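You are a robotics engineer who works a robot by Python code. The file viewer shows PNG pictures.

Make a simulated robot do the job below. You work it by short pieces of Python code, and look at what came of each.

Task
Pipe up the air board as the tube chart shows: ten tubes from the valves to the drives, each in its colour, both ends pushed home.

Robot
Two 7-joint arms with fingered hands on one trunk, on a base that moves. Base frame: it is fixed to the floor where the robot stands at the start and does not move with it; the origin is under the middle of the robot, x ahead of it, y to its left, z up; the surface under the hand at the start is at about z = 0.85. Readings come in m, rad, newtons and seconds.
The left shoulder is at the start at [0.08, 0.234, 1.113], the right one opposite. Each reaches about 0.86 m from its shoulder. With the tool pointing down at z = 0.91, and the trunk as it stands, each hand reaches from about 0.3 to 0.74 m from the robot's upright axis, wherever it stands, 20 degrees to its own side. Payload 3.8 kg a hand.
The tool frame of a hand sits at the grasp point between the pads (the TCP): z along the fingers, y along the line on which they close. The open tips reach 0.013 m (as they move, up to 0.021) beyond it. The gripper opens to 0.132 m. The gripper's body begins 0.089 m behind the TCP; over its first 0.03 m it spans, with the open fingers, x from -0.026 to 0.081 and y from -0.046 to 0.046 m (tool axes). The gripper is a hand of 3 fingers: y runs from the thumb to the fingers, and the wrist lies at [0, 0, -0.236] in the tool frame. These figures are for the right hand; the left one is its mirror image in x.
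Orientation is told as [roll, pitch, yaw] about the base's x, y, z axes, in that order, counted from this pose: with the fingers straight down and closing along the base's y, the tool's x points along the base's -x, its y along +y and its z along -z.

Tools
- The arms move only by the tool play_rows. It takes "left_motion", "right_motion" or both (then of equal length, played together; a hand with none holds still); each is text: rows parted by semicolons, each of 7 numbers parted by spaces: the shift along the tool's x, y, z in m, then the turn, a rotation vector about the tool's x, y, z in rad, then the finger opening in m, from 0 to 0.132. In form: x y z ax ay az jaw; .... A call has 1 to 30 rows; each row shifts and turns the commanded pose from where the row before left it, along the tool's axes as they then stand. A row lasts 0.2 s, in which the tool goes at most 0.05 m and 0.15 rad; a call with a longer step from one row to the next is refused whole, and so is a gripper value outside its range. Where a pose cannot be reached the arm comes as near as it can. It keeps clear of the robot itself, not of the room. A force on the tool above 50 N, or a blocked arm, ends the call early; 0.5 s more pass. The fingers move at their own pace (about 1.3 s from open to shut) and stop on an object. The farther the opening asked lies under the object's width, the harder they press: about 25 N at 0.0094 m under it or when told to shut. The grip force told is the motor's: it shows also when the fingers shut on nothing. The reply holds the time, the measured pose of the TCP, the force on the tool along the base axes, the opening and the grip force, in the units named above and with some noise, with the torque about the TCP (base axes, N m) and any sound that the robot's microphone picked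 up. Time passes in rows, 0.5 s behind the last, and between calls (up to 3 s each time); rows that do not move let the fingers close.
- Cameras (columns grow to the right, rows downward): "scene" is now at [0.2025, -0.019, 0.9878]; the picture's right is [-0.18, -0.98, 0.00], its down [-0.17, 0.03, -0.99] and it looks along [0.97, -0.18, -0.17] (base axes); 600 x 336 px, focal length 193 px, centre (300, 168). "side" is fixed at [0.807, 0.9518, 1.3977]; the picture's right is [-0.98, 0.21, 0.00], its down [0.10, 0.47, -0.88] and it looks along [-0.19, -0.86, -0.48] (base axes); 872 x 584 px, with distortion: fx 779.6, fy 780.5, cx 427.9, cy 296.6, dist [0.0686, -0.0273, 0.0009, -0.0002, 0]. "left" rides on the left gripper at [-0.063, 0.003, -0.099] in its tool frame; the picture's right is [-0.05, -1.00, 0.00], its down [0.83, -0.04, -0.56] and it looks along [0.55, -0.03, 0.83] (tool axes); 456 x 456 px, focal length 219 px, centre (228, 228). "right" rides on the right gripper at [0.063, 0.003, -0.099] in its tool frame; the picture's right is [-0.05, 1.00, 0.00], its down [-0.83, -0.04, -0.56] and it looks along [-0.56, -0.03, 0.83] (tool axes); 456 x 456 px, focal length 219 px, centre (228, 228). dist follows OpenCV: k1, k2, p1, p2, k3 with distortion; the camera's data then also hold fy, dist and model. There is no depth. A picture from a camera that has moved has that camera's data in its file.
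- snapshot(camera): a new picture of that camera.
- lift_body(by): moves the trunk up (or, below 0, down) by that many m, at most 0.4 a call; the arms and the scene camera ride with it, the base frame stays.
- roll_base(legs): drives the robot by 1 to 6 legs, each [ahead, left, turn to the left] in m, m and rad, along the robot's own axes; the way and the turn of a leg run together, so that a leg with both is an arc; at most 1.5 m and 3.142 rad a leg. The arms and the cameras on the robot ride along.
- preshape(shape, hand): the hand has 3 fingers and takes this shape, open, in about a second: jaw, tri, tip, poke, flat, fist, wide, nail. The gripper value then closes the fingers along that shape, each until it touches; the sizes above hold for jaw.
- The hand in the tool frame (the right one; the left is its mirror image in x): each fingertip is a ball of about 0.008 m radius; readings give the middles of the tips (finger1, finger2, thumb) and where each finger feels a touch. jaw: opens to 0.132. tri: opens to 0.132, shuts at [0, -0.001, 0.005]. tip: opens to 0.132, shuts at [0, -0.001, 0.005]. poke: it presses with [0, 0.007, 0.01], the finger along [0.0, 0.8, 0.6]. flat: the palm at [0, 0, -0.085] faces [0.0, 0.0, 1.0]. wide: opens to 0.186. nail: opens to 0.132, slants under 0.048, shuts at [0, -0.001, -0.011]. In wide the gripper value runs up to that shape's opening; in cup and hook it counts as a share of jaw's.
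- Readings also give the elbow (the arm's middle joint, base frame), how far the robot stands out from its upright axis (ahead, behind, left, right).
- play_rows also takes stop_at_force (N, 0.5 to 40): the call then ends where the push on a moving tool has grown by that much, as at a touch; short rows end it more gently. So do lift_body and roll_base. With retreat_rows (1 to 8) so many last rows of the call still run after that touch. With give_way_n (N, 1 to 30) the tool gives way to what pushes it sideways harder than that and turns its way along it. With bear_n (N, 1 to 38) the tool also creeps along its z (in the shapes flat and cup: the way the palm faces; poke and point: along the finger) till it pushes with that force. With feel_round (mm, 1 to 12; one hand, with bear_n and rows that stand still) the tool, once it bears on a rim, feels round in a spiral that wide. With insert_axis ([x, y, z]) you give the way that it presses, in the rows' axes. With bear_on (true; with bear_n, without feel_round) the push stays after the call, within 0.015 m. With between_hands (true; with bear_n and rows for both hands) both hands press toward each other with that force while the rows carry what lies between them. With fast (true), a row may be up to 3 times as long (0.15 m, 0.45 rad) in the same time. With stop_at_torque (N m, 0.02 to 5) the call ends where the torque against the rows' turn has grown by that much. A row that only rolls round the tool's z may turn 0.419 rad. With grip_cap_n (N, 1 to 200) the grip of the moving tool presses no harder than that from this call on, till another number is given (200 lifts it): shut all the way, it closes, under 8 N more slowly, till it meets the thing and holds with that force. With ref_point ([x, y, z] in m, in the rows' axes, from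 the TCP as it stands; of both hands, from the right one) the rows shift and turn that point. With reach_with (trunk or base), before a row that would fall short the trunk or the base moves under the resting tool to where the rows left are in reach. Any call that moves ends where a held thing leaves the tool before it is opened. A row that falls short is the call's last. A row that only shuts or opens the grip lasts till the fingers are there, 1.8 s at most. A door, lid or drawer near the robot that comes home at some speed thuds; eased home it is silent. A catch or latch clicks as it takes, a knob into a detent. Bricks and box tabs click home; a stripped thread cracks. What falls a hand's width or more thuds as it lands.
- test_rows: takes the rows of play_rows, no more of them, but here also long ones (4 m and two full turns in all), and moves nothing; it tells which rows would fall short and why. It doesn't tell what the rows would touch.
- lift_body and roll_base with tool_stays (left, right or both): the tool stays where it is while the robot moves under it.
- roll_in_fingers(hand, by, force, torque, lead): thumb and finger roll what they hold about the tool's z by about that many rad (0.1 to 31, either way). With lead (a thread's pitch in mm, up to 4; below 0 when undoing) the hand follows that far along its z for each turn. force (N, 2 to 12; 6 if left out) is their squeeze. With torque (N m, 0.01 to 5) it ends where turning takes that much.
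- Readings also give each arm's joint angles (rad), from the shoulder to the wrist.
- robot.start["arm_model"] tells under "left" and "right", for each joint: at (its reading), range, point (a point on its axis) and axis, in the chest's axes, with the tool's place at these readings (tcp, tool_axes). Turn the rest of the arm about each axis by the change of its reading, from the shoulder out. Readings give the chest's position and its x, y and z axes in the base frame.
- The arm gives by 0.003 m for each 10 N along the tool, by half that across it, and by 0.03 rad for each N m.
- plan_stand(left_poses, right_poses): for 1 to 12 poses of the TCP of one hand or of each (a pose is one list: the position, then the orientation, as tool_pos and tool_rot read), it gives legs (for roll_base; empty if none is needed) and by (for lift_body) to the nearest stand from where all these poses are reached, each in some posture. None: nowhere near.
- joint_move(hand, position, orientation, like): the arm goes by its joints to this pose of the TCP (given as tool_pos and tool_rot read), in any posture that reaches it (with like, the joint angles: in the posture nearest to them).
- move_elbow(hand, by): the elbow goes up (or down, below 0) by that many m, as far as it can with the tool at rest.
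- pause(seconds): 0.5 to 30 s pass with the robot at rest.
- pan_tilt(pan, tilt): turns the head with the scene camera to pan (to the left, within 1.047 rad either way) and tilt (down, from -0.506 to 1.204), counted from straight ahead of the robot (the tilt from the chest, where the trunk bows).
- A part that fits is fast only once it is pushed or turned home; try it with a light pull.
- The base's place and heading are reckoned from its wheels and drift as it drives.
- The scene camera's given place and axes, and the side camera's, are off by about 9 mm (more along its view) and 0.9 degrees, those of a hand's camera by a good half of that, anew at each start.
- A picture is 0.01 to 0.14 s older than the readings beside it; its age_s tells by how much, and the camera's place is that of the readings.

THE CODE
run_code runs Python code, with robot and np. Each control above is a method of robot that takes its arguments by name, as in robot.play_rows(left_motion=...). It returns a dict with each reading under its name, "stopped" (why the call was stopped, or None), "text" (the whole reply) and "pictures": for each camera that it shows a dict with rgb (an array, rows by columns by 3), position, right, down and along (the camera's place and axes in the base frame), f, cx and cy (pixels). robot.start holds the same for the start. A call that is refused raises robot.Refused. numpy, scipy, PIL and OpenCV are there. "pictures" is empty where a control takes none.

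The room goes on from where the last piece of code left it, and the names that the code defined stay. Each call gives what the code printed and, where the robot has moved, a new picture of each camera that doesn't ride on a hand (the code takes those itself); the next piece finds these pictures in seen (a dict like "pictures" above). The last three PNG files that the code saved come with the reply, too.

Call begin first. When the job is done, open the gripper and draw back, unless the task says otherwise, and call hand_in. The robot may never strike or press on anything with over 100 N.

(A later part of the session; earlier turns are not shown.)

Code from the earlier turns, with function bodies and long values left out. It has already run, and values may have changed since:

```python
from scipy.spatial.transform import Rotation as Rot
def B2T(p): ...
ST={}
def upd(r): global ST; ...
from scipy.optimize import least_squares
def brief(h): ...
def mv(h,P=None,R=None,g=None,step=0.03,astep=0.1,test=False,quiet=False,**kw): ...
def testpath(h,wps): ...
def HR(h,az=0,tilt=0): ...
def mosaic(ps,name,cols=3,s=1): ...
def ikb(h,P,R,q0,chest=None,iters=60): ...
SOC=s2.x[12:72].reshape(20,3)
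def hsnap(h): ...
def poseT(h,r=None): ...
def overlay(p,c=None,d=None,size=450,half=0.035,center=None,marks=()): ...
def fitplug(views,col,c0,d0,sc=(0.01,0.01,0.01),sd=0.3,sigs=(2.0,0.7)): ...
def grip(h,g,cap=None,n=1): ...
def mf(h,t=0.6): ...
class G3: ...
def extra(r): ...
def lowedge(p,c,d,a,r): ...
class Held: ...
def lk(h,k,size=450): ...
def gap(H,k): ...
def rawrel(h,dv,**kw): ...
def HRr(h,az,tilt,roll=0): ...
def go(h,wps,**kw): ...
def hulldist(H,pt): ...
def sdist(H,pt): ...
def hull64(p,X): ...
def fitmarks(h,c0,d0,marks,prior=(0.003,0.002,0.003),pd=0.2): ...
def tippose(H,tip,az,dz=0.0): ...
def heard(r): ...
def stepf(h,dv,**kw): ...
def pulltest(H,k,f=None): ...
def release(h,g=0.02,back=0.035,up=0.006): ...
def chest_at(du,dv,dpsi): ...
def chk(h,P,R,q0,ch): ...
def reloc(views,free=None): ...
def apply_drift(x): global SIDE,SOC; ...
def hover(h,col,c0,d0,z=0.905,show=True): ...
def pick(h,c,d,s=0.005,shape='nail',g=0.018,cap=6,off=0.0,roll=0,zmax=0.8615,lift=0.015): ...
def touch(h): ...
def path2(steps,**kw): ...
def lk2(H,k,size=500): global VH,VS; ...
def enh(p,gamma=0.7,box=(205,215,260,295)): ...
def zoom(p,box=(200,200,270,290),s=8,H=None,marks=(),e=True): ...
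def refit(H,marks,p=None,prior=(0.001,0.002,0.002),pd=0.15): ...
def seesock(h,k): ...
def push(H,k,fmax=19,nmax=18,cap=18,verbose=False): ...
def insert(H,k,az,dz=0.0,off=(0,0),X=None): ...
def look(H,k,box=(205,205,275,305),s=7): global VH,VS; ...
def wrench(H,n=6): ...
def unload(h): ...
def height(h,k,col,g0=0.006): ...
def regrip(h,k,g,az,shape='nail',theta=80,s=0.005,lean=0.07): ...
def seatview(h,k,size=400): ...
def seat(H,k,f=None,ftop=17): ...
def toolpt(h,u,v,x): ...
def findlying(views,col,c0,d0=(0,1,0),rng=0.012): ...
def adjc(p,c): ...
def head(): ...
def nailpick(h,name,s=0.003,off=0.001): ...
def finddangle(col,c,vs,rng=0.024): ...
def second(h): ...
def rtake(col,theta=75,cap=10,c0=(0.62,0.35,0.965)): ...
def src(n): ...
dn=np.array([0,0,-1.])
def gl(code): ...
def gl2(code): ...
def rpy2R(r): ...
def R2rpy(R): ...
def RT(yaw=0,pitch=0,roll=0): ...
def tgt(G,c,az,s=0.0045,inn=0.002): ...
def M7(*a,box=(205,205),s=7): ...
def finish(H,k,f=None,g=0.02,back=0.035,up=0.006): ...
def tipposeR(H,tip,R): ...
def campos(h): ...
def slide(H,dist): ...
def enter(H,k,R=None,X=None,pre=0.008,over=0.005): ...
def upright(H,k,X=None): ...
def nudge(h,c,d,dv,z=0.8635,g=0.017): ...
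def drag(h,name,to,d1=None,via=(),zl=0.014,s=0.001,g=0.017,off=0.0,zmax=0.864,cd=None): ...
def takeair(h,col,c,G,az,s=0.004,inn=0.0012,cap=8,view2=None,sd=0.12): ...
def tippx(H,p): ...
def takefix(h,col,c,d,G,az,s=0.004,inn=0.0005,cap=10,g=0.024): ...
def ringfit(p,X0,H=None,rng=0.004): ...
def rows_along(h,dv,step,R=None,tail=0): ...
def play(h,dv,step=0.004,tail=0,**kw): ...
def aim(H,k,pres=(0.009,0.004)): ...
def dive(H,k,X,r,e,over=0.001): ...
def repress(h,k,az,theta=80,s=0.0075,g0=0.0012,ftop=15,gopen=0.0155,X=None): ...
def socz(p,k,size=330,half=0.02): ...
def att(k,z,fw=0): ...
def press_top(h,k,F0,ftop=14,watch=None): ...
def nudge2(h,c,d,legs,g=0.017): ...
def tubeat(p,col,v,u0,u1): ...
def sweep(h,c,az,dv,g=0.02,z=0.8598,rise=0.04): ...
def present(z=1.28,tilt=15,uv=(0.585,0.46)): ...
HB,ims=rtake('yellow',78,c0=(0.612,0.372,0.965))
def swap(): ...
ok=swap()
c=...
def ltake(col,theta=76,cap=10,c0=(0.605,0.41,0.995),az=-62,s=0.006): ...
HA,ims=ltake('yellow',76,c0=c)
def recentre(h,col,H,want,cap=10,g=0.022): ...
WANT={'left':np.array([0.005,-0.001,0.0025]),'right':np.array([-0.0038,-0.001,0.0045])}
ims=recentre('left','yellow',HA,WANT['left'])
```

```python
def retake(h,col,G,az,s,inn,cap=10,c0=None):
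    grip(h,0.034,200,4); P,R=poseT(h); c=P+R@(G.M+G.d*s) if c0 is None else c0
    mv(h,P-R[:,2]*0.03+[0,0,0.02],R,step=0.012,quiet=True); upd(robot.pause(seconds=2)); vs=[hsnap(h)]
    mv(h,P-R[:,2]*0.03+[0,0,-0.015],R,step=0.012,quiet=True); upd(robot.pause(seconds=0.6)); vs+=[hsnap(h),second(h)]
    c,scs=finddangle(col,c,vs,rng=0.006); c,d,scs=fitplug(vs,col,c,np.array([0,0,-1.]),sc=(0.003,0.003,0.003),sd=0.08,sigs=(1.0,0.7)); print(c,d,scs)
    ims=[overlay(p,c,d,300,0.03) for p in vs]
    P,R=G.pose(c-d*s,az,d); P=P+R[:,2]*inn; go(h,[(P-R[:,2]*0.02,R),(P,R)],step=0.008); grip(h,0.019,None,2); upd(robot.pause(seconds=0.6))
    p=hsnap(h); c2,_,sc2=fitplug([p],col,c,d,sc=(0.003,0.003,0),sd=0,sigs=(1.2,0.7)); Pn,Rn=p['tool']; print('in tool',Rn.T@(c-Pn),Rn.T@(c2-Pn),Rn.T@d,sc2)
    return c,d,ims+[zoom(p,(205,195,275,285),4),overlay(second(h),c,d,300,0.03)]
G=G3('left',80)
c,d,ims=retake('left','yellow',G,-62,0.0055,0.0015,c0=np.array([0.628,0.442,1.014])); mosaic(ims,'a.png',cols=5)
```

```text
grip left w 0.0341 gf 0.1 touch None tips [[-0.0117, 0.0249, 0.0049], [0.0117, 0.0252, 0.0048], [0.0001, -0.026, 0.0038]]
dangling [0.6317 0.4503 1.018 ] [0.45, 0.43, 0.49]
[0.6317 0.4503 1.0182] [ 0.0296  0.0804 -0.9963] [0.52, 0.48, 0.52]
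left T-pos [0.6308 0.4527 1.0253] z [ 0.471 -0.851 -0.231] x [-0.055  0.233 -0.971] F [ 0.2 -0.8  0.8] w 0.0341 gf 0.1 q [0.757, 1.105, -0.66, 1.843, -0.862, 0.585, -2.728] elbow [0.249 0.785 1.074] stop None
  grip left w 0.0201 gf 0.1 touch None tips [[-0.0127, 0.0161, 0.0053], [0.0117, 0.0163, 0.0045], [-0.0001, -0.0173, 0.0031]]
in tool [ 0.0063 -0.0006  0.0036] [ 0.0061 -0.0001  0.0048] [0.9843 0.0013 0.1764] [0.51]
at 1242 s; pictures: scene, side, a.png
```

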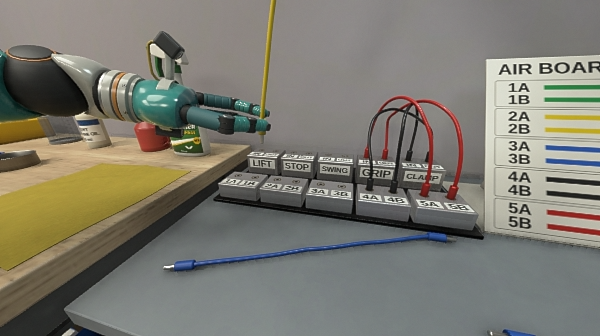

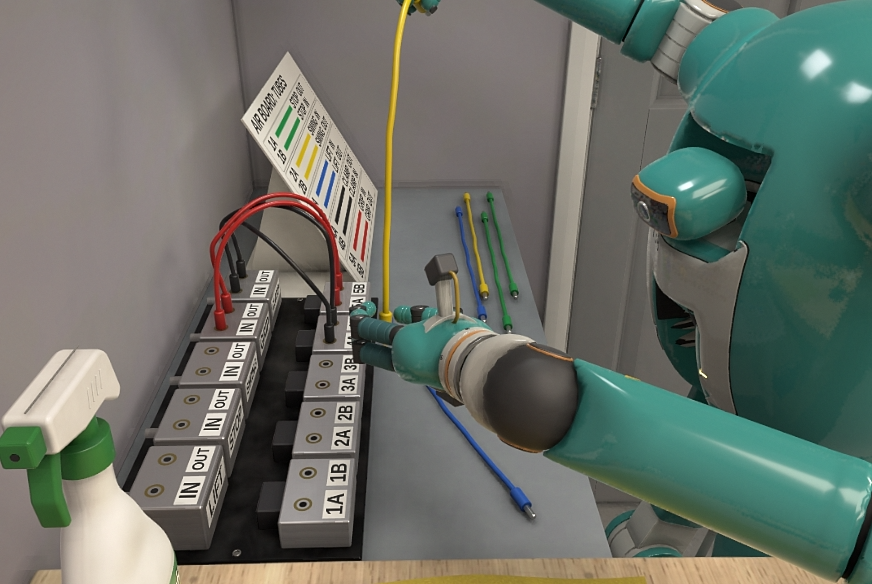

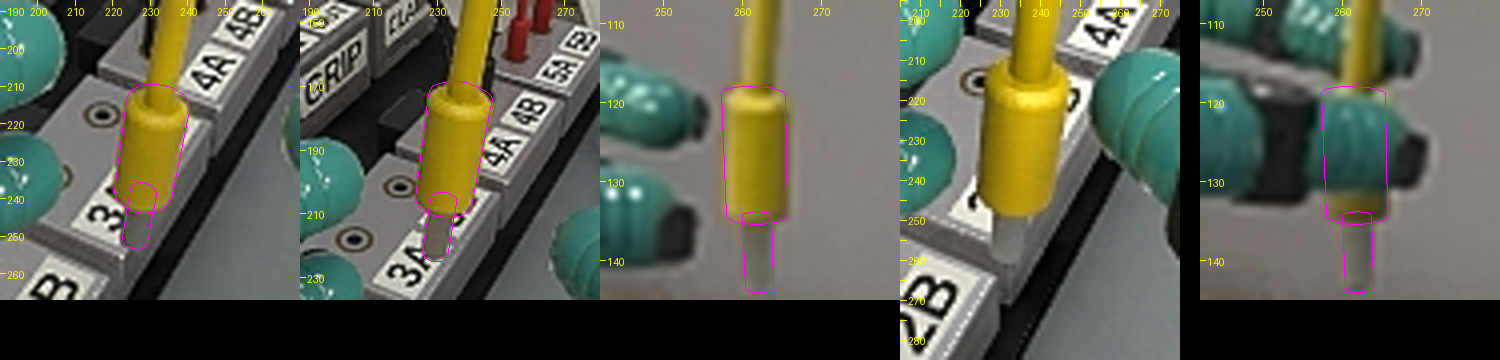

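```python
grip('left',0,4,3); t=touch('left')
if t and all(x is not None for x in t): grip('left',0,10,4)
HA=Held('left',G.M+G.d*0.0055+[0,0.001,0],G.d)
VH=hsnap('left'); mosaic([zoom(VH,(205,195,275,285),7,H=HA)],'a.png')
```

```text
grip left w 0.0069 gf 4.0 touch [[-0.0058, 0.0013, 0.0052], [0.0122, 0.0045, 0.0048], [-0.0023, -0.0079, 0.006]] tips [[-0.0114, 0.0072, 0.006], [0.012, 0.0123, 0.0053], [-0.0003, -0.0144, 0.004]]
  grip left w 0.0064 gf 10.2 touch [[-0.0058, 0.0039, 0.0049], [0.011, 0.0047, 0.0044], [-0.0002, -0.0071, 0.004]] tips [[-0.0118, 0.0063, 0.0057], [0.0121, 0.0106, 0.0033], [0.0, -0.0128, 0.0045]]
at 1244 s; pictures: scene, side, a.png
```

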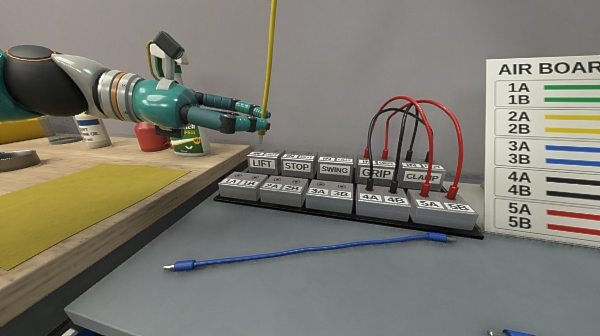

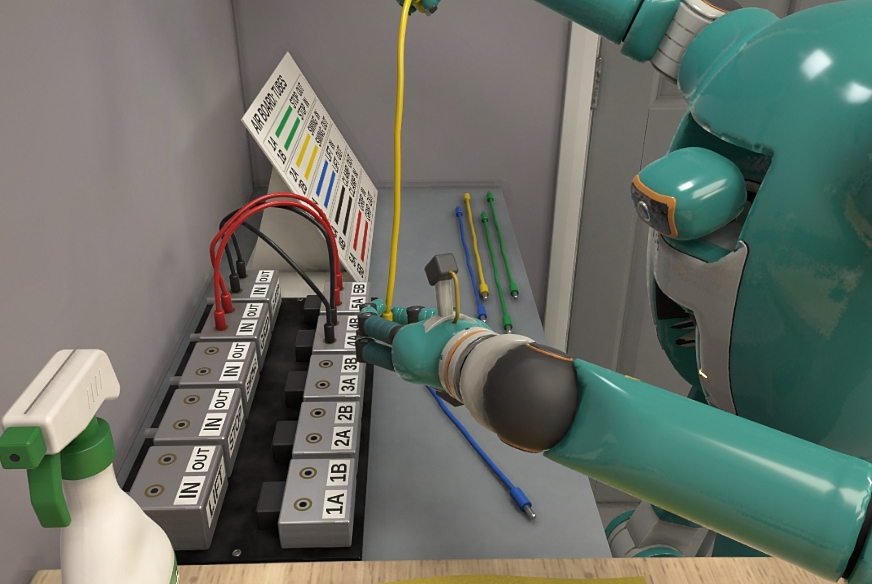

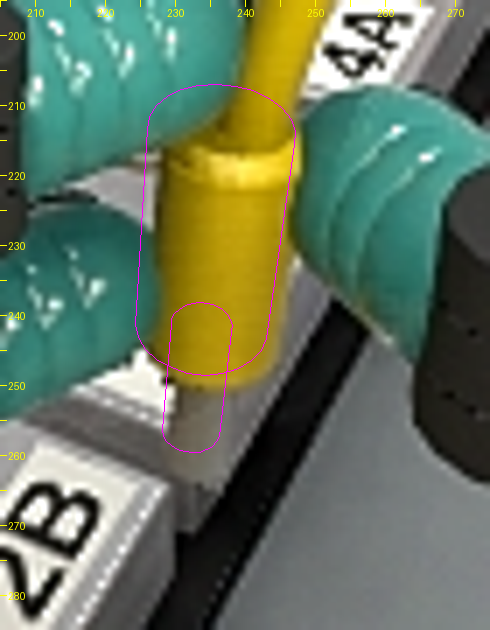

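```python
refit(HA,M7(('s',212,389),('s',151,345),('s',280,345),('s',160,150),('s',303,155),('p',170,440),('p',197,484),('p',232,440),box=(205,195),s=7),prior=(0.002,0.002,0.001),pd=0.15)
k=15
for az in(-60,-55,-50,-45):
    P,R=tippose(HA,SOC[k]+[0,0,-0.022],az); print(az,ikb('left',P,R,ST['left_joint angles']))
    print('   ',testpath('left',[([0.74,0.42,1.02],HR('left',-58,70)),([0.81,0.36,0.99],HR('left',az,75)),tippose(HA,SOC[k]+[0,0,0.016],az),(P,R)])[:150].split('\n')[0])
for az in(-15,-10,0):
    P,R=tippose(HB,SOC[3]+[0,0,-0.022],az); print(az,ikb('right',P,R,[1.7,0.1,-2.0,1.2,-2.5,1.5,0.7]))
```

```text
held c [ 0.0063 -0.0011  0.0056] d [0.9989 0.0073 0.0461] res [ 0.4 -0.5 -0.  -0.9  0.   0.2 -1.3  0.2 -0.2 -0.6  0.8  0.1 -0.1]
-60 (array([ 1.1974,  0.072 ,  0.1705,  0.2904, -1.446 ,  1.1015, -3.002 ]), np.float64(0.014032752368516645), np.float64(0.2999494773031244), array([0.4189, 0.5208, 1.0181]))
    left hand would fall short: row 3, 4 (row 3: joint 7 at its end (1 is at the shoulder); short by 0.02 m and 0.087 rad; the last pose is in reach with 
-55 (array([ 1.0841,  0.0253,  0.208 ,  0.5166, -1.563 ,  1.0147, -3.002 ]), np.float64(0.0005549425862913405), np.float64(0.2870783661579437), array([0.4134, 0.5135, 1.0089]))
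    left hand would fall short: row 3, 4 (row 3: joint 7 at its end (1 is at the shoulder); short by 0.007 m and 0.035 rad; another posture of the arm rea
-50 (array([ 0.9685,  0.0099,  0.1007,  0.7336, -1.5659,  0.8853, -3.002 ]), np.float64(0.0002778351266338649), np.float64(0.16014849325033487), array([0.3904, 0.5112, 0.978 ]))
    left hand would fall short: row 4 (row 4: joint 7 at its end (1 is at the shoulder); short by 0.032 m and 0.0 rad; another posture of the arm reaches 
-45 (array([ 0.889 ,  0.0159, -0.0096,  0.8773, -1.5646,  0.7411, -3.002 ]), np.float64(0.0001841345731526516), np.float64(0.0615321741599369), array([0.3728, 0.5132, 0.9587]))
    left hand would fall short: row 4 (row 4: joint 7 at its end (1 is at the shoulder); short by 0.007 m and 0.0 rad; another posture of the arm reaches 
-15 (array([ 1.6963, -0.1331, -2.0237,  1.0674, -2.4899,  1.7124,  0.7588]), np.float64(1.2514969272760321e-05), np.float64(5.18504522233716e-05), array([0.4779, 0.2463, 1.1334]))
-10 (array([ 1.7317, -0.0848, -2.0604,  1.1916, -2.5133,  1.6795,  0.8078]), np.float64(5.070173000424273e-06), np.float64(2.124065298456883e-05), array([0.4883, 0.2378, 1.147 ]))
0 (array([ 1.8512, -0.0461, -2.2094,  1.3887, -2.5123,  1.5583,  0.9593]), np.float64(8.339565801268561e-10), np.float64(6.96326462037785e-09), array([0.4943, 0.2363, 1.1836]))
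at 1244 s; pictures: scene, side
```

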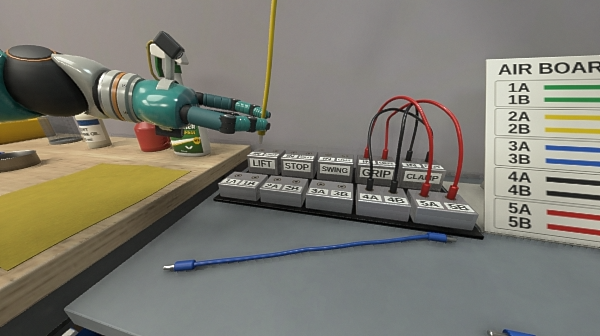

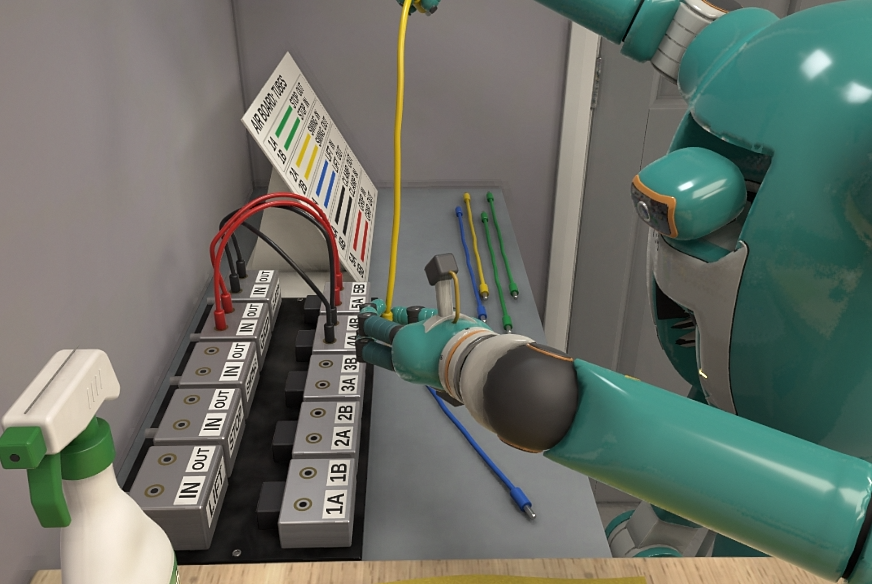

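```python
def Rfor(H,az,tilt):
    "hand orientation with that heading and tilt, rolled so that the plug has no sideways lean"
    R=HR(H.h,az,tilt); side_=R[:,1].copy()
    f=lambda a:(R@Rot.from_euler('z',a).as_matrix()@H.d)@side_
    a=least_squares(lambda x:[f(x[0])],[0.]).x[0]; return R@Rot.from_euler('z',a).as_matrix()
def gpose(H,X,R):
    "pose with the grasp point (plug axis at tool x=0) at X"
    t=-H.M[0]/H.d[0]; return np.array(X)-R@(H.M+H.d*t),R
for az in(-55,-50,-45):
    for tl in(80,76,72):
        R=Rfor(HA,az,tl); P,_=gpose(HA,SOC[k]+[0,0,0.011],R); q=ikb('left',P,R,ST['left_joint angles'])
        print(az,tl,q[0].round(2),q[3].round(2),testpath('left',[([0.74,0.42,1.02],HR('left',-58,68)),([0.81,0.36,0.99],R),gpose(HA,SOC[k]+[0,0,0.05],R),(P,R)])[:90].split('\n')[0])
```

```text
-55 80 [ 1.05  0.1  -0.07  0.67 -1.53  0.92 -3.  ] [0.41 0.53 1.  ] left hand would fall short: row 4 (row 4: joint 7 at its end (1 is at the shoulder); short
-55 76 [ 1.07  0.17 -0.25  0.72 -1.49  0.87 -2.93] [0.41 0.55 1.01] every row is in reach
-55 72 [ 1.1   0.24 -0.43  0.76 -1.42  0.81 -2.82] [0.41 0.56 1.02] every row is in reach
-50 80 [ 0.97  0.14 -0.22  0.84 -1.51  0.76 -2.91] [0.39 0.54 0.98] every row is in reach
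-50 76 [ 1.01  0.24 -0.43  0.88 -1.44  0.68 -2.78] [0.4  0.57 1.  ] every row is in reach
-50 72 [ 1.1   0.36 -0.73  0.91 -1.25  0.56 -2.68] [0.41 0.59 1.03] every row is in reach
-45 80 [ 0.94  0.21 -0.41  0.97 -1.47  0.56 -2.76] [0.38 0.56 0.98] every row is in reach
-45 76 [ 1.06  0.39 -0.8   1.01 -1.2   0.38 -2.66] [0.4  0.6  1.02] every row is in reach
-45 72 [ 1.16  0.47 -1.01  1.03 -1.13  0.32 -2.53] [0.41 0.62 1.05] every row is in reach
at 1244 s; pictures: scene, side
```

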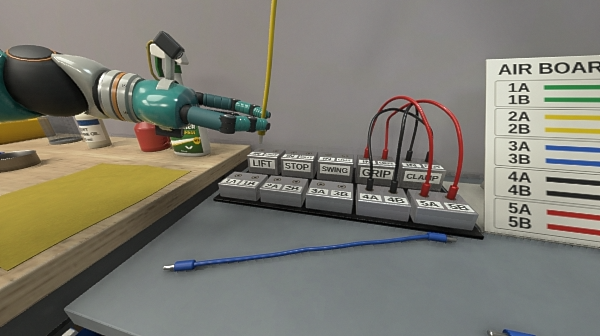

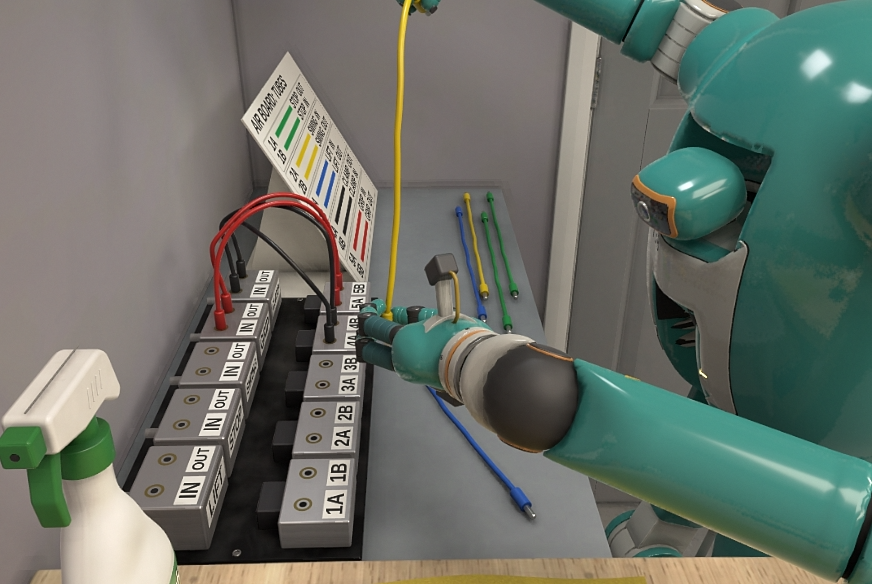

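```python
az=-47; Rd=Rfor(HA,az,77)
r=path2([(([0.72,0.43,1.02],HR('left',-58,68)),([0.62,0.28,1.21],HR('right',52,15))),
         (([0.80,0.37,0.99],HR('left',az,72)),([0.66,0.31,1.16],HR('right',18,10))),
         (tipposeR(HA,SOC[k]+[0,0,0.016],Rd),([0.675,0.335,1.12],HR('right',0,12)))],step=0.02,astep=0.08)
upd(robot.pause(seconds=0.5)); look(HA,k)
```

```text
left T-pos [0.8445 0.3304 0.961 ] z [ 0.661 -0.714 -0.23 ] x [-0.158  0.167 -0.973] F [-0.6  1.1 -0.3] w 0.0062 gf 10.3 q [1.136, 0.429, -0.838, 1.021, -1.134, 0.41, -2.637] elbow [0.412 0.61  1.039] stop None
right T-pos [0.6736 0.3336 1.121 ] z [ 0.21   0.001 -0.978] x [0.978 0.001 0.21 ] F [-0.4 -0.1  0.2] w 0.0039 gf 10.3 q [1.915, 0.654, -1.215, 1.421, -1.52, 1.703, -0.194] elbow [0.55  0.048 1.291] stop None
[[-0.006, 0.0037, 0.005], [0.0114, 0.0051, 0.004], [-0.0002, -0.0074, 0.0049]] [[0.0053, 0.0068, 0.0038], [-0.0112, 0.0075, 0.0052], [-0.001, -0.0031, 0.0043]]
[[-0.0053, 0.0039, 0.005], [0.0111, 0.0048, 0.0042], [0.0003, -0.0069, 0.004]]
at 1250 s; pictures: scene, side, a.png
```

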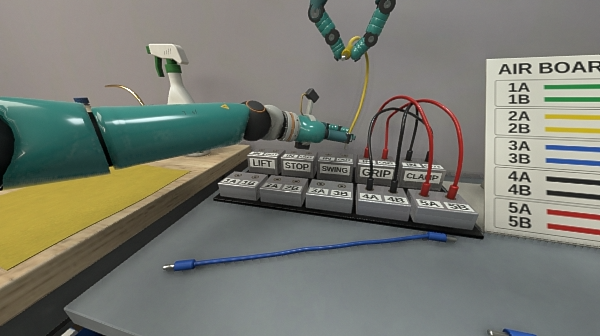

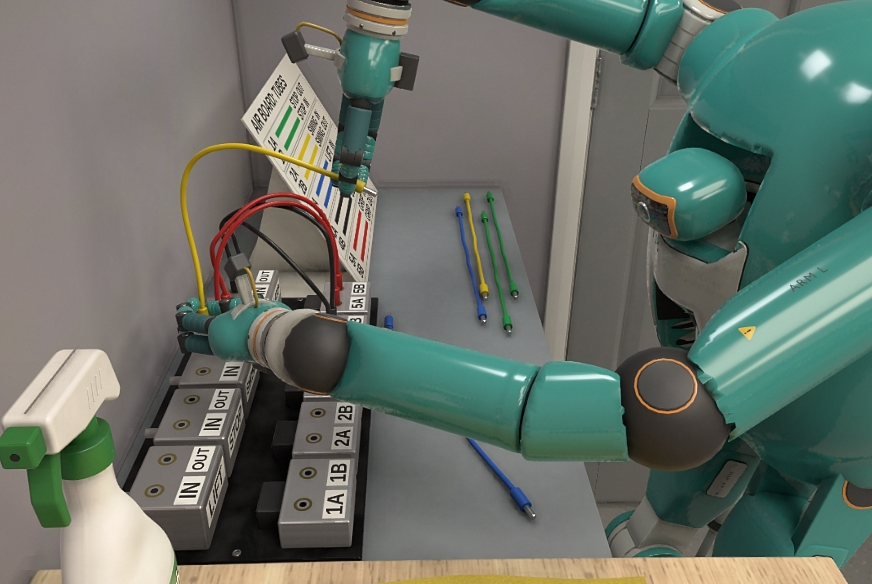

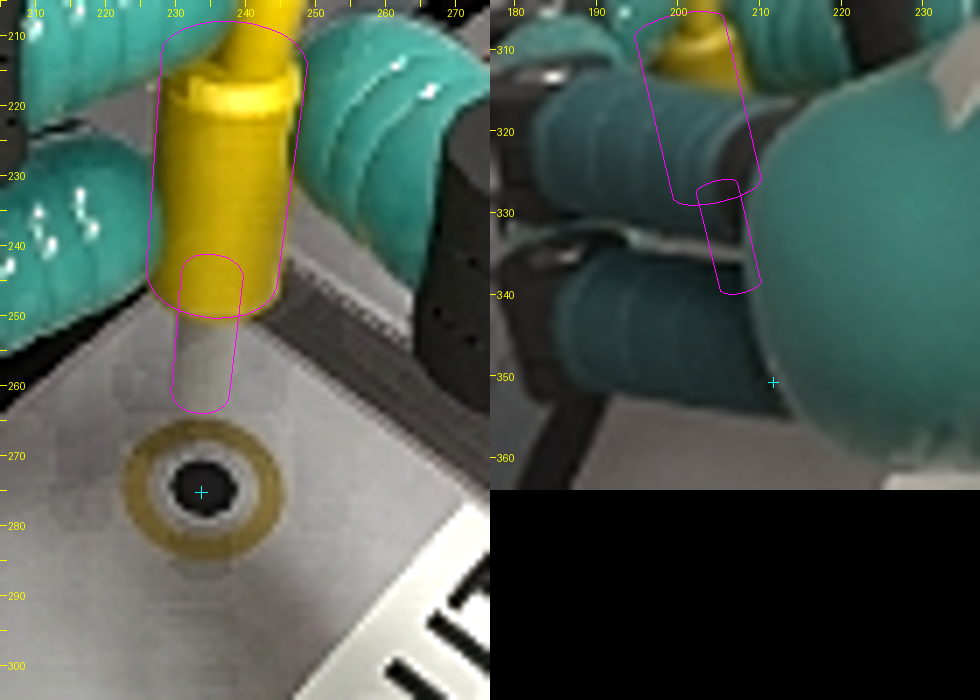

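```python
def dive(H,k,X,r,e,over=0.001,depth=0.005):
    h=H.h; play(h,e+r*over,0.001,stop_at_force=1.5); s1=ST['stopped'] is not None
    play(h,[0,0,-depth],0.001,stop_at_force=2.5); f=mf(h); print('  dive: touched',s1,'gap %.4f'%gap(H,k),f.round(1))
    return gap(H,k)<0.0132
X,rr,e,s,im=aim(HA,k); ims=[im]
ok=s>0.08 and dive(HA,k,X,rr,e,over=0.0005,depth=0.0035); ims.append(zoom(hsnap('left'),(205,200,275,290),6,H=HA,marks=[X]))
if ok:
    upright(HA,k,X); ims.append(zoom(hsnap('left'),(205,200,275,290),6,H=HA,marks=[X])); print(touch('left'))
mosaic(ims,'a.png')
```

```text
ring 0.33 off [ 0.0002 -0.0004] along 0.0128 across [-0.006   0.0055 -0.0055]
  ring 0.33 off [-0.0002  0.0002] along 0.0088 across [-0.0003 -0.0008  0.0004]
  ring 0.34 off [ 0.0002 -0.0008] along 0.0049 across [ 0.0003 -0.0001  0.0002]
  dive: touched False gap 0.0115 [ 0.5 -0.3  0.9]
  upright by [-0.0042  0.0044  0.    ] [ 0.9 -1.1  2.9] gap 0.0099
[[-0.0052, 0.0035, 0.0039], [0.0111, 0.0042, 0.0051], [0.0, -0.0073, 0.0042]]
at 1259 s; pictures: scene, side, a.png
```

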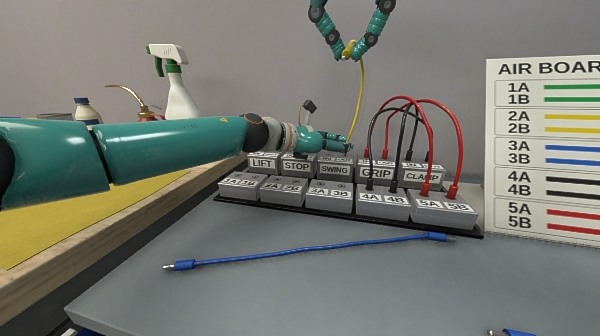

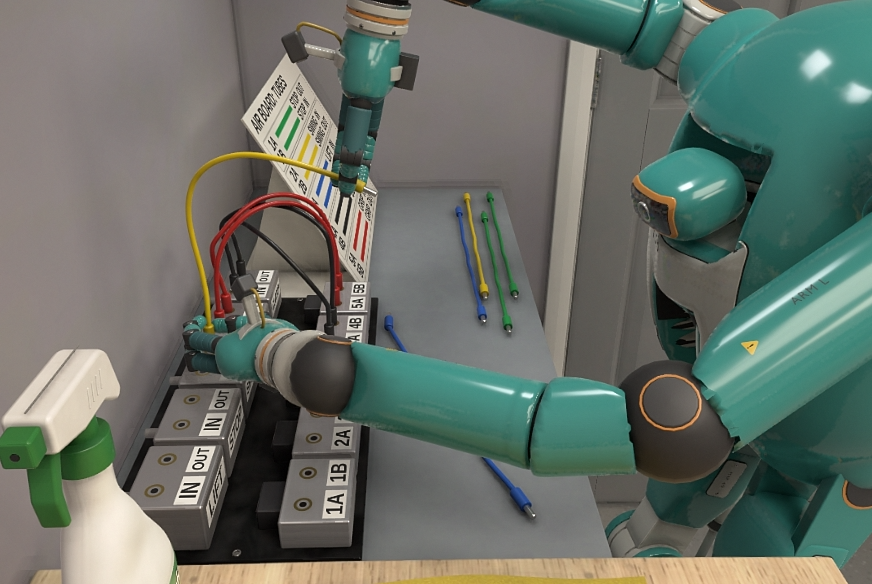

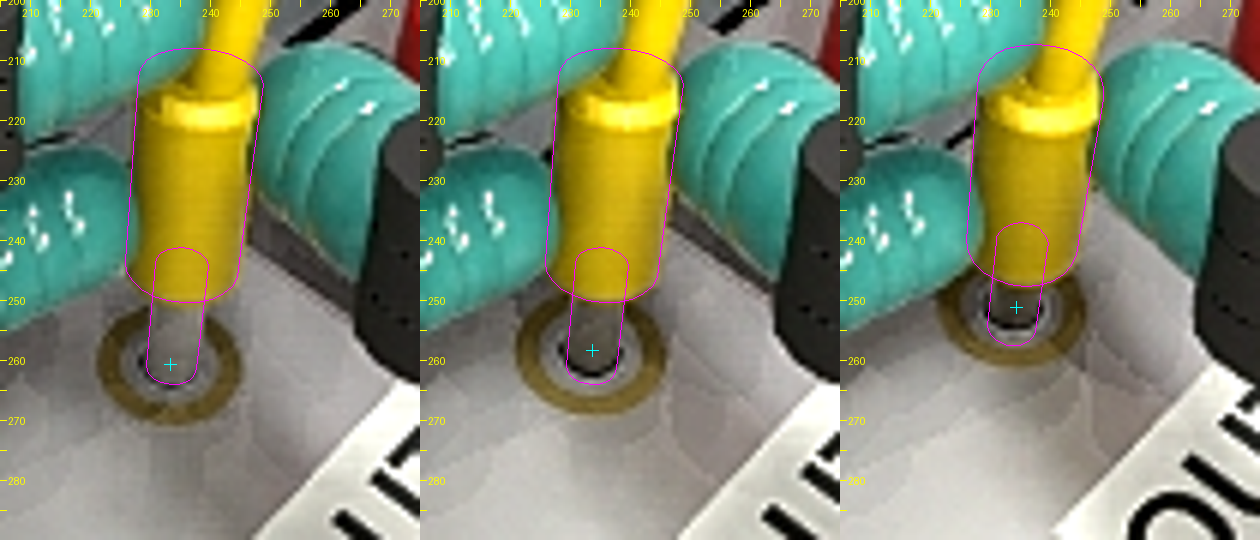

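```python
ok,f=push(HA,k)
if ok: finish(HA,k,f,g=0.018,back=0.03); mosaic([seatview('left',k),hsnap('left')['rgb'],zoom(hsnap('right'),(205,195,275,285),5,H=HB)],'a.png')
else: look(HA,k)
```

```text
['heard: snap']
  push (gap mm:N) 7.4:4 6.2:4 4.9:8 4.4:10 2.8:11 -1.0:9 [0.3 0.1 9.5] [[-0.006, 0.0029, 0.0054], [0.012, 0.0055, 0.0062], [-0.0006, -0.0072, 0.0041]]
  pull [-0.9  0.1 -3.8] rise 0.0033
PULL TEST FAILED
at 1269 s; pictures: scene, side, a.png
```

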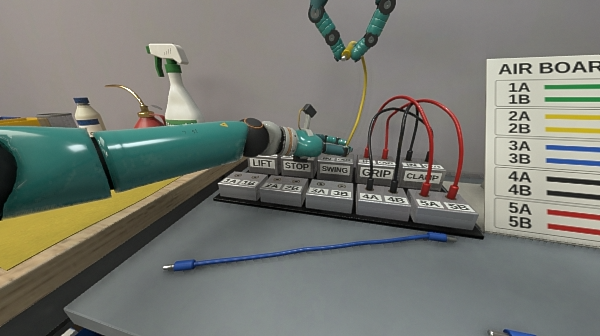

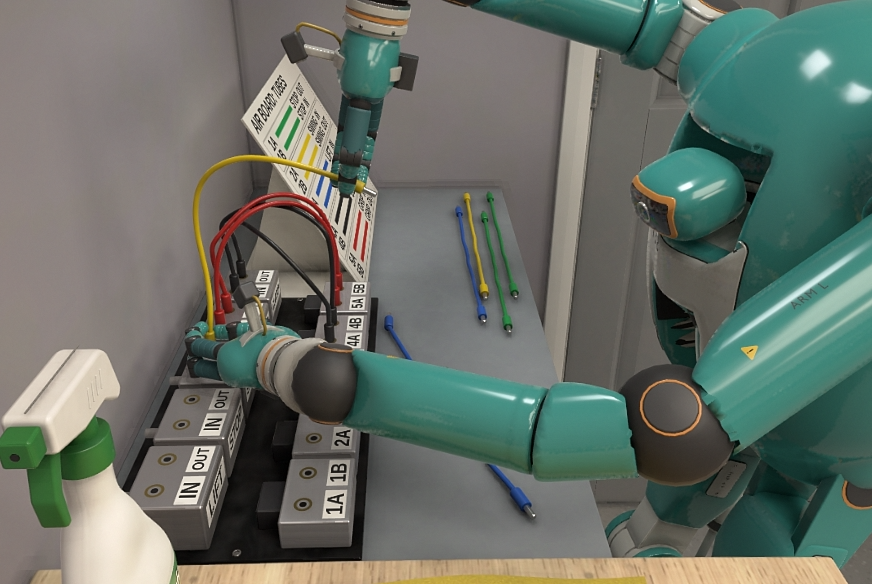

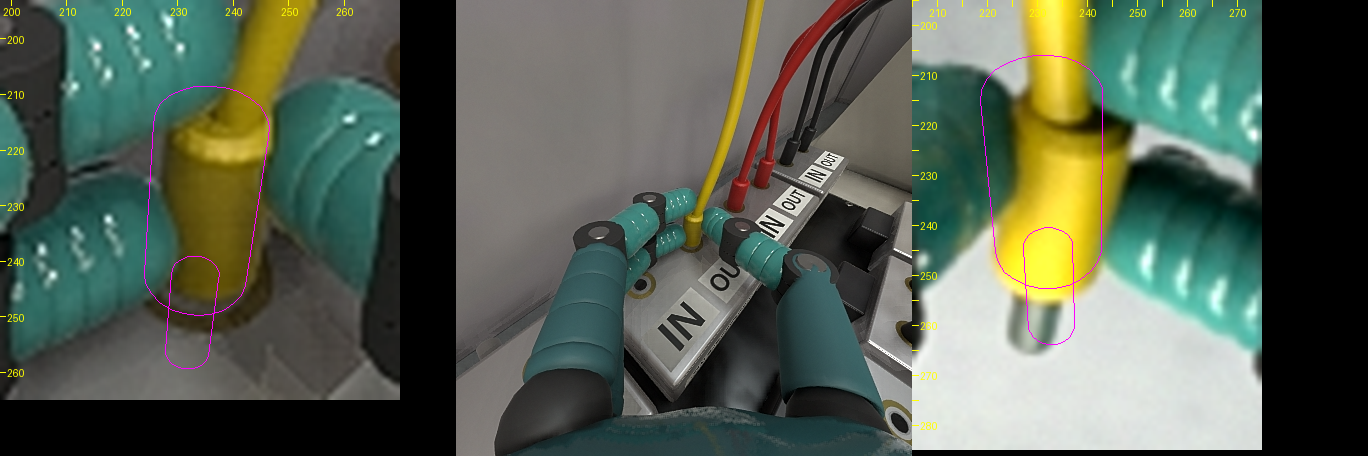

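```python
def gapm(H,k,n=3):
    g=[]
    for i in range(n): f,_=stepf(H.h,[0,0,0]); g.append(gap(H,k))
    return np.mean(g),f
log=[]
for i in range(6):
    f,hd=stepf('left',[0,0,0.001]); log.append('%.1f:%.1f%s'%(gap(HA,k)*1000,f[2],hd or ''))
    if f[2]<-6 or gap(HA,k)>0.005: break
print(log,gapm(HA,k)); im1=zoom(hsnap('left'),(205,200,275,270),6)
seat(HA,k,ftop=15); print(gapm(HA,k)); im2=zoom(hsnap('left'),(205,200,275,270),6)
mosaic([im1,im2],'a.png')
```

```text
['1.3:0.4', '1.8:0.5', '1.5:-0.2', '1.4:0.3', '2.8:-3.1', '8.1:0.3'] (np.float64(0.007956934488259404), array([1.9735, 1.2172, 2.39  ]))
  seat 6.2:3 5.3:5 3.7:8 3.2:10 0.3:9 -0.9:11 -1.1:14 [[-0.0064, 0.0039, 0.0051], [0.013, 0.0062, 0.0061], [-0.0009, -0.0068, 0.0039]]
(np.float64(-0.0010781783115204984), array([-0.5946,  1.337 , 13.33  ]))
at 1283 s; pictures: scene, side, a.png
```

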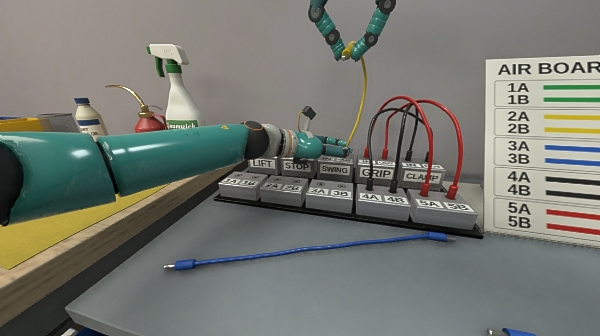

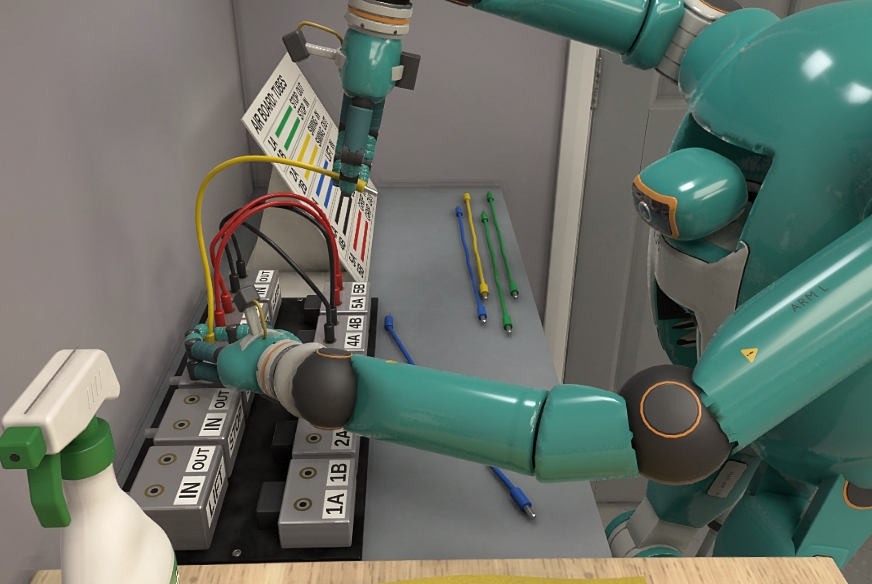

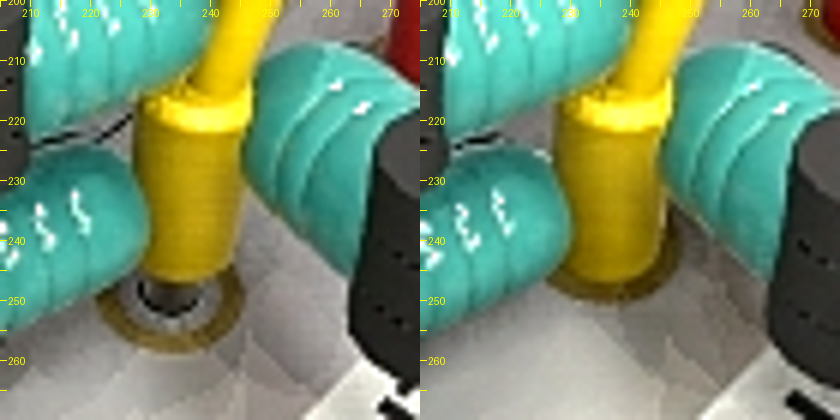

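```python
f=unload('left'); g0,f=gapm(HA,k); print(g0,f)
r=play('left',[0,0,0.006],0.0003,stop_at_force=5.5+max(f[2],0)); print(r['stopped'],B2T(r['left_wrist_force']),heard(r),gapm(HA,k))
mosaic([zoom(hsnap('left'),(205,200,275,270),6)],'a.png')
```

```text
-0.001031279470035266 [ 0.9961 -2.0399  2.57  ]
None [-1.3106 -3.0302 -3.3   ] [] (np.float64(0.002369170588115884), array([-0.2672, -2.0064, -1.83  ]))
at 1295 s; pictures: scene, side, a.png
```

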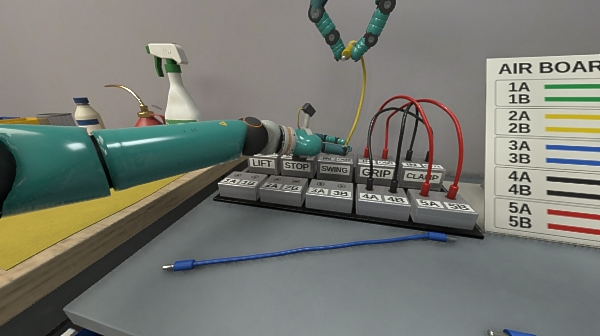

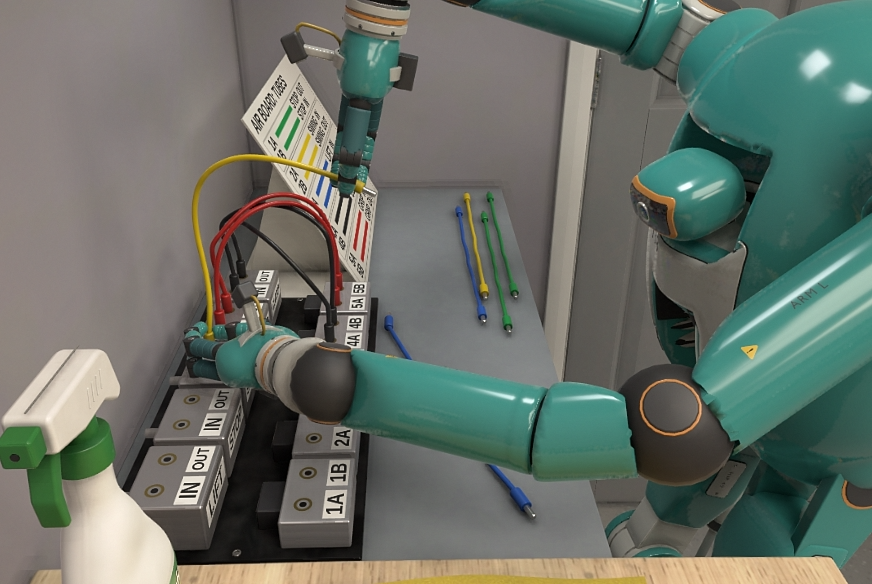

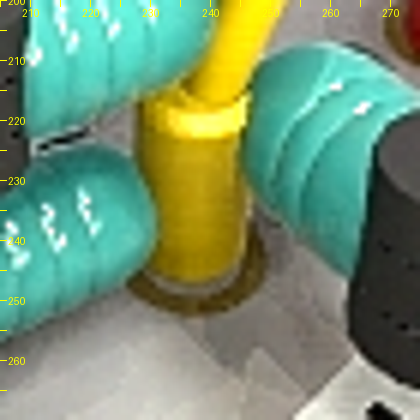

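```python
log=[]
for i in range(14):
    f,hd=stepf('left',np.r_[np.clip(f[:2]*0.0003,-0.001,0.001),0.0015]); log.append('%.1f:%.1f%s'%(gap(HA,k)*1000,f[2],hd or ''))
    if f[2]<-12 or gap(HA,k)>0.0165 or not touch('left'): break
print(log,touch('left'))
mosaic([zoom(hsnap('left'),(205,200,275,290),6,H=HA,marks=[X])],'a.png')
```

```text
['3.9:-4.9', "10.5:1.2['heard: pop']", '10.4:2.4', '10.1:2.3', '13.5:0.1', '13.6:1.2', '16.4:0.1', '17.9:-0.5'] [[-0.0043, 0.0046, 0.007], [0.0106, 0.0053, 0.0057], [0.0004, -0.0061, 0.0039]]
at 1301 s; pictures: scene, side, a.png
```

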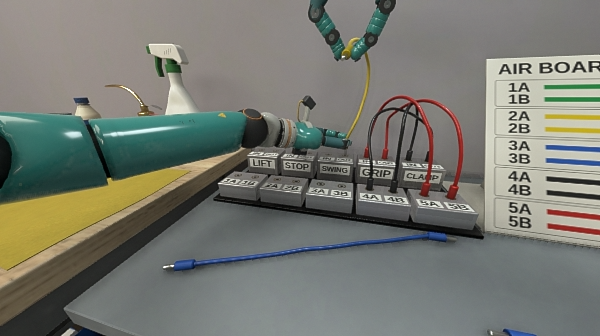

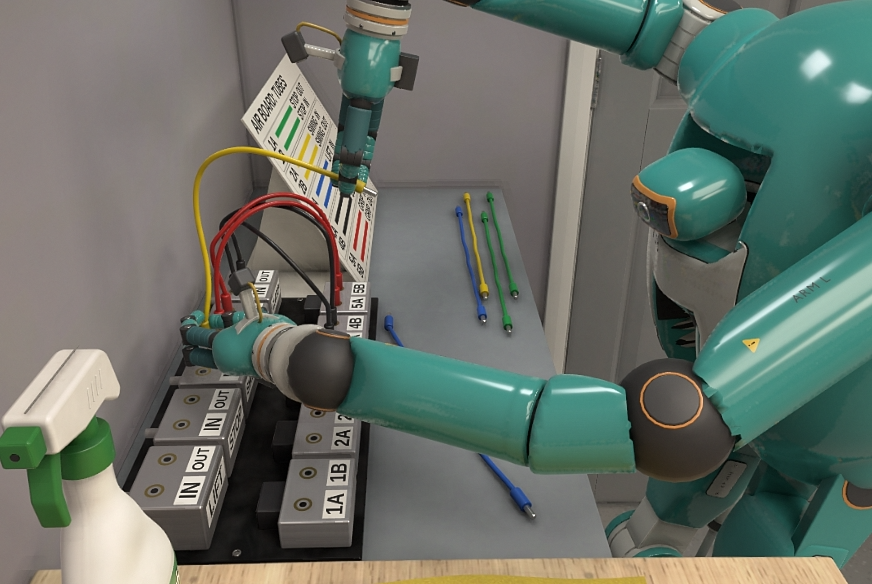

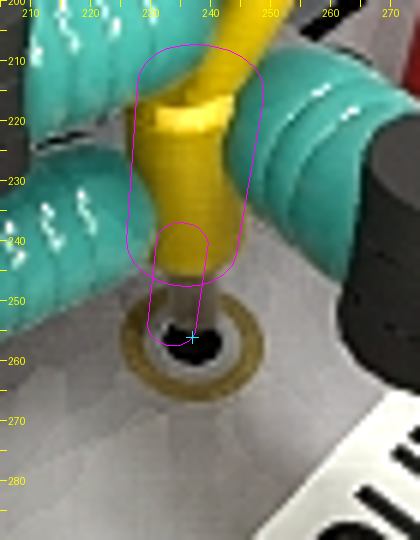

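```python
stepf('left',[0,0,0],grip_cap_n=10); VH=hsnap('left')
refit(HA,M7(('s',190,276),('s',143,243),('s',240,243),('s',124,105),('p',168,305),('p',193,329),('p',217,305),box=(205,200),s=6),prior=(0.001,0.002,0.001),pd=0.2)
Rd=Rfor(HA,az,77); print(Rd@HA.d); P,_=tipposeR(HA,SOC[k]+[-0.003,0.003,0.008],Rd); go('left',[(P,Rd)],step=0.004,astep=0.04); upd(robot.pause(seconds=0.5))
X,rr,e,s,im=aim(HA,k,pres=(0.005,0.003)); mosaic([im],'a.png')
```

```text
held c [ 0.0055 -0.0008  0.0074] d [ 0.955  -0.0992  0.2796] res [-0.4  0.2  0.8  0.3 -0.5  0.4 -1.8 -1.2  0.2  0.3  0.3 -0. ]
[ 0.0385 -0.0413 -0.9984]
  ! ['stopped in row 3 (left hand): the held thing left the tool; the commanded pose is now the measured one']
left T-pos [0.835  0.3385 0.9504] z [ 0.666 -0.712 -0.223] x [-0.106  0.206 -0.973] F [ 0.7 -0.6 -0.4] w 0.0002 gf 6.7 q [1.086, 0.442, -0.808, 1.061, -1.161, 0.41, -2.71] elbow [0.4   0.618 1.024] stop stopped in row 3 (left hand): the held thing left the tool; the commanded pose is now the measured one
  ring 0.31 off [ 0.     -0.0002] along 0.0061 across [-0.001   0.0012 -0.0012]
  ring 0.29 off [0.     0.0002] along 0.0051 across [-0.0003  0.     -0.0001]
  ring 0.31 off [0.0002 0.    ] along 0.0036 across [ 0.0001  0.0004 -0.0002]
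at 1308 s; pictures: scene, side, a.png
```

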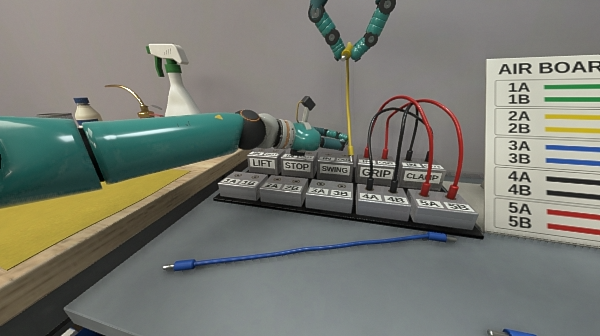

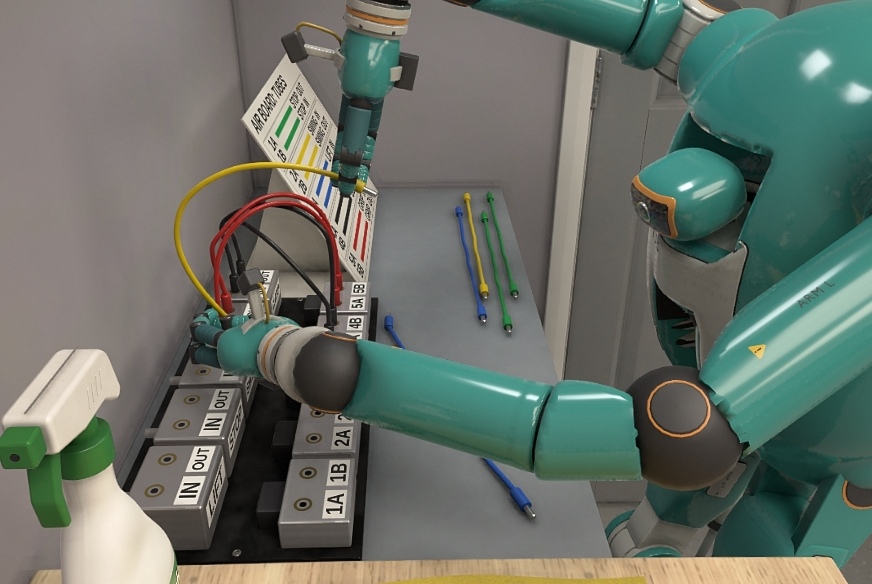

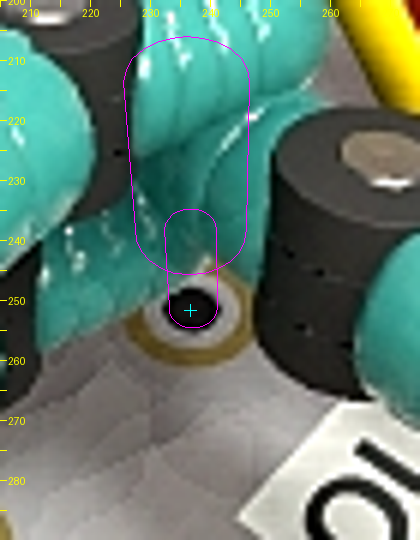

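```python
P,R=poseT('left'); r=go('left',[(P-R[:,2]*0.04+[0,0,0.015],R),([0.76,0.44,1.01],HR('left',-52,70)),([0.66,0.50,1.04],HR('left',-60,68)),([0.59,0.52,1.06],HR('left',-63,65))],step=0.02)
grip('left',0.034,200,4)
r=go('right',[([0.69,0.335,1.22],HR('right',5,12)),([0.68,0.33,1.30],HR('right',15,15)),([0.63,0.30,1.30],HR('right',50,20)),([0.60,0.28,1.29],HR('right',76,22))],step=0.012,astep=0.06)
upd(robot.pause(seconds=3)); vs=[hsnap('left'),head()]; c,scs=finddangle('yellow',np.array([0.625,0.44,1.01]),vs,rng=0.036)
mosaic([overlay(p,c,dn,400,0.04) for p in vs]+[zoom(hsnap('right'),(205,195,275,285),5,H=HB)],'a.png')
```

```text
left T-pos [0.5877 0.5191 1.0593] z [ 0.41  -0.807 -0.426] x [-0.192  0.38  -0.905] F [-0.1 -0.1  0.1] w 0.0002 gf 9.8 q [0.775, 1.361, -0.574, 1.897, -0.824, 0.801, -2.553] elbow [0.212 0.818 1.145] stop None
  grip left w 0.0336 gf 0.0 touch None tips [[-0.0123, 0.0251, 0.005], [0.012, 0.0248, 0.0053], [0.0005, -0.0265, 0.0037]]
right T-pos [0.6009 0.2794 1.2894] z [ 0.097  0.363 -0.927] x [0.226 0.899 0.376] F [ 0.6  1.5 -0.9] w 0.004 gf 10.1 q [2.007, 0.983, -0.925, 1.562, -1.145, 1.724, -1.478] elbow [ 0.517 -0.05   1.345] stop None
dangling [0.6363 0.4477 1.0231] [0.48, 0.51]
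at 1327 s; pictures: scene, side, a.png
```

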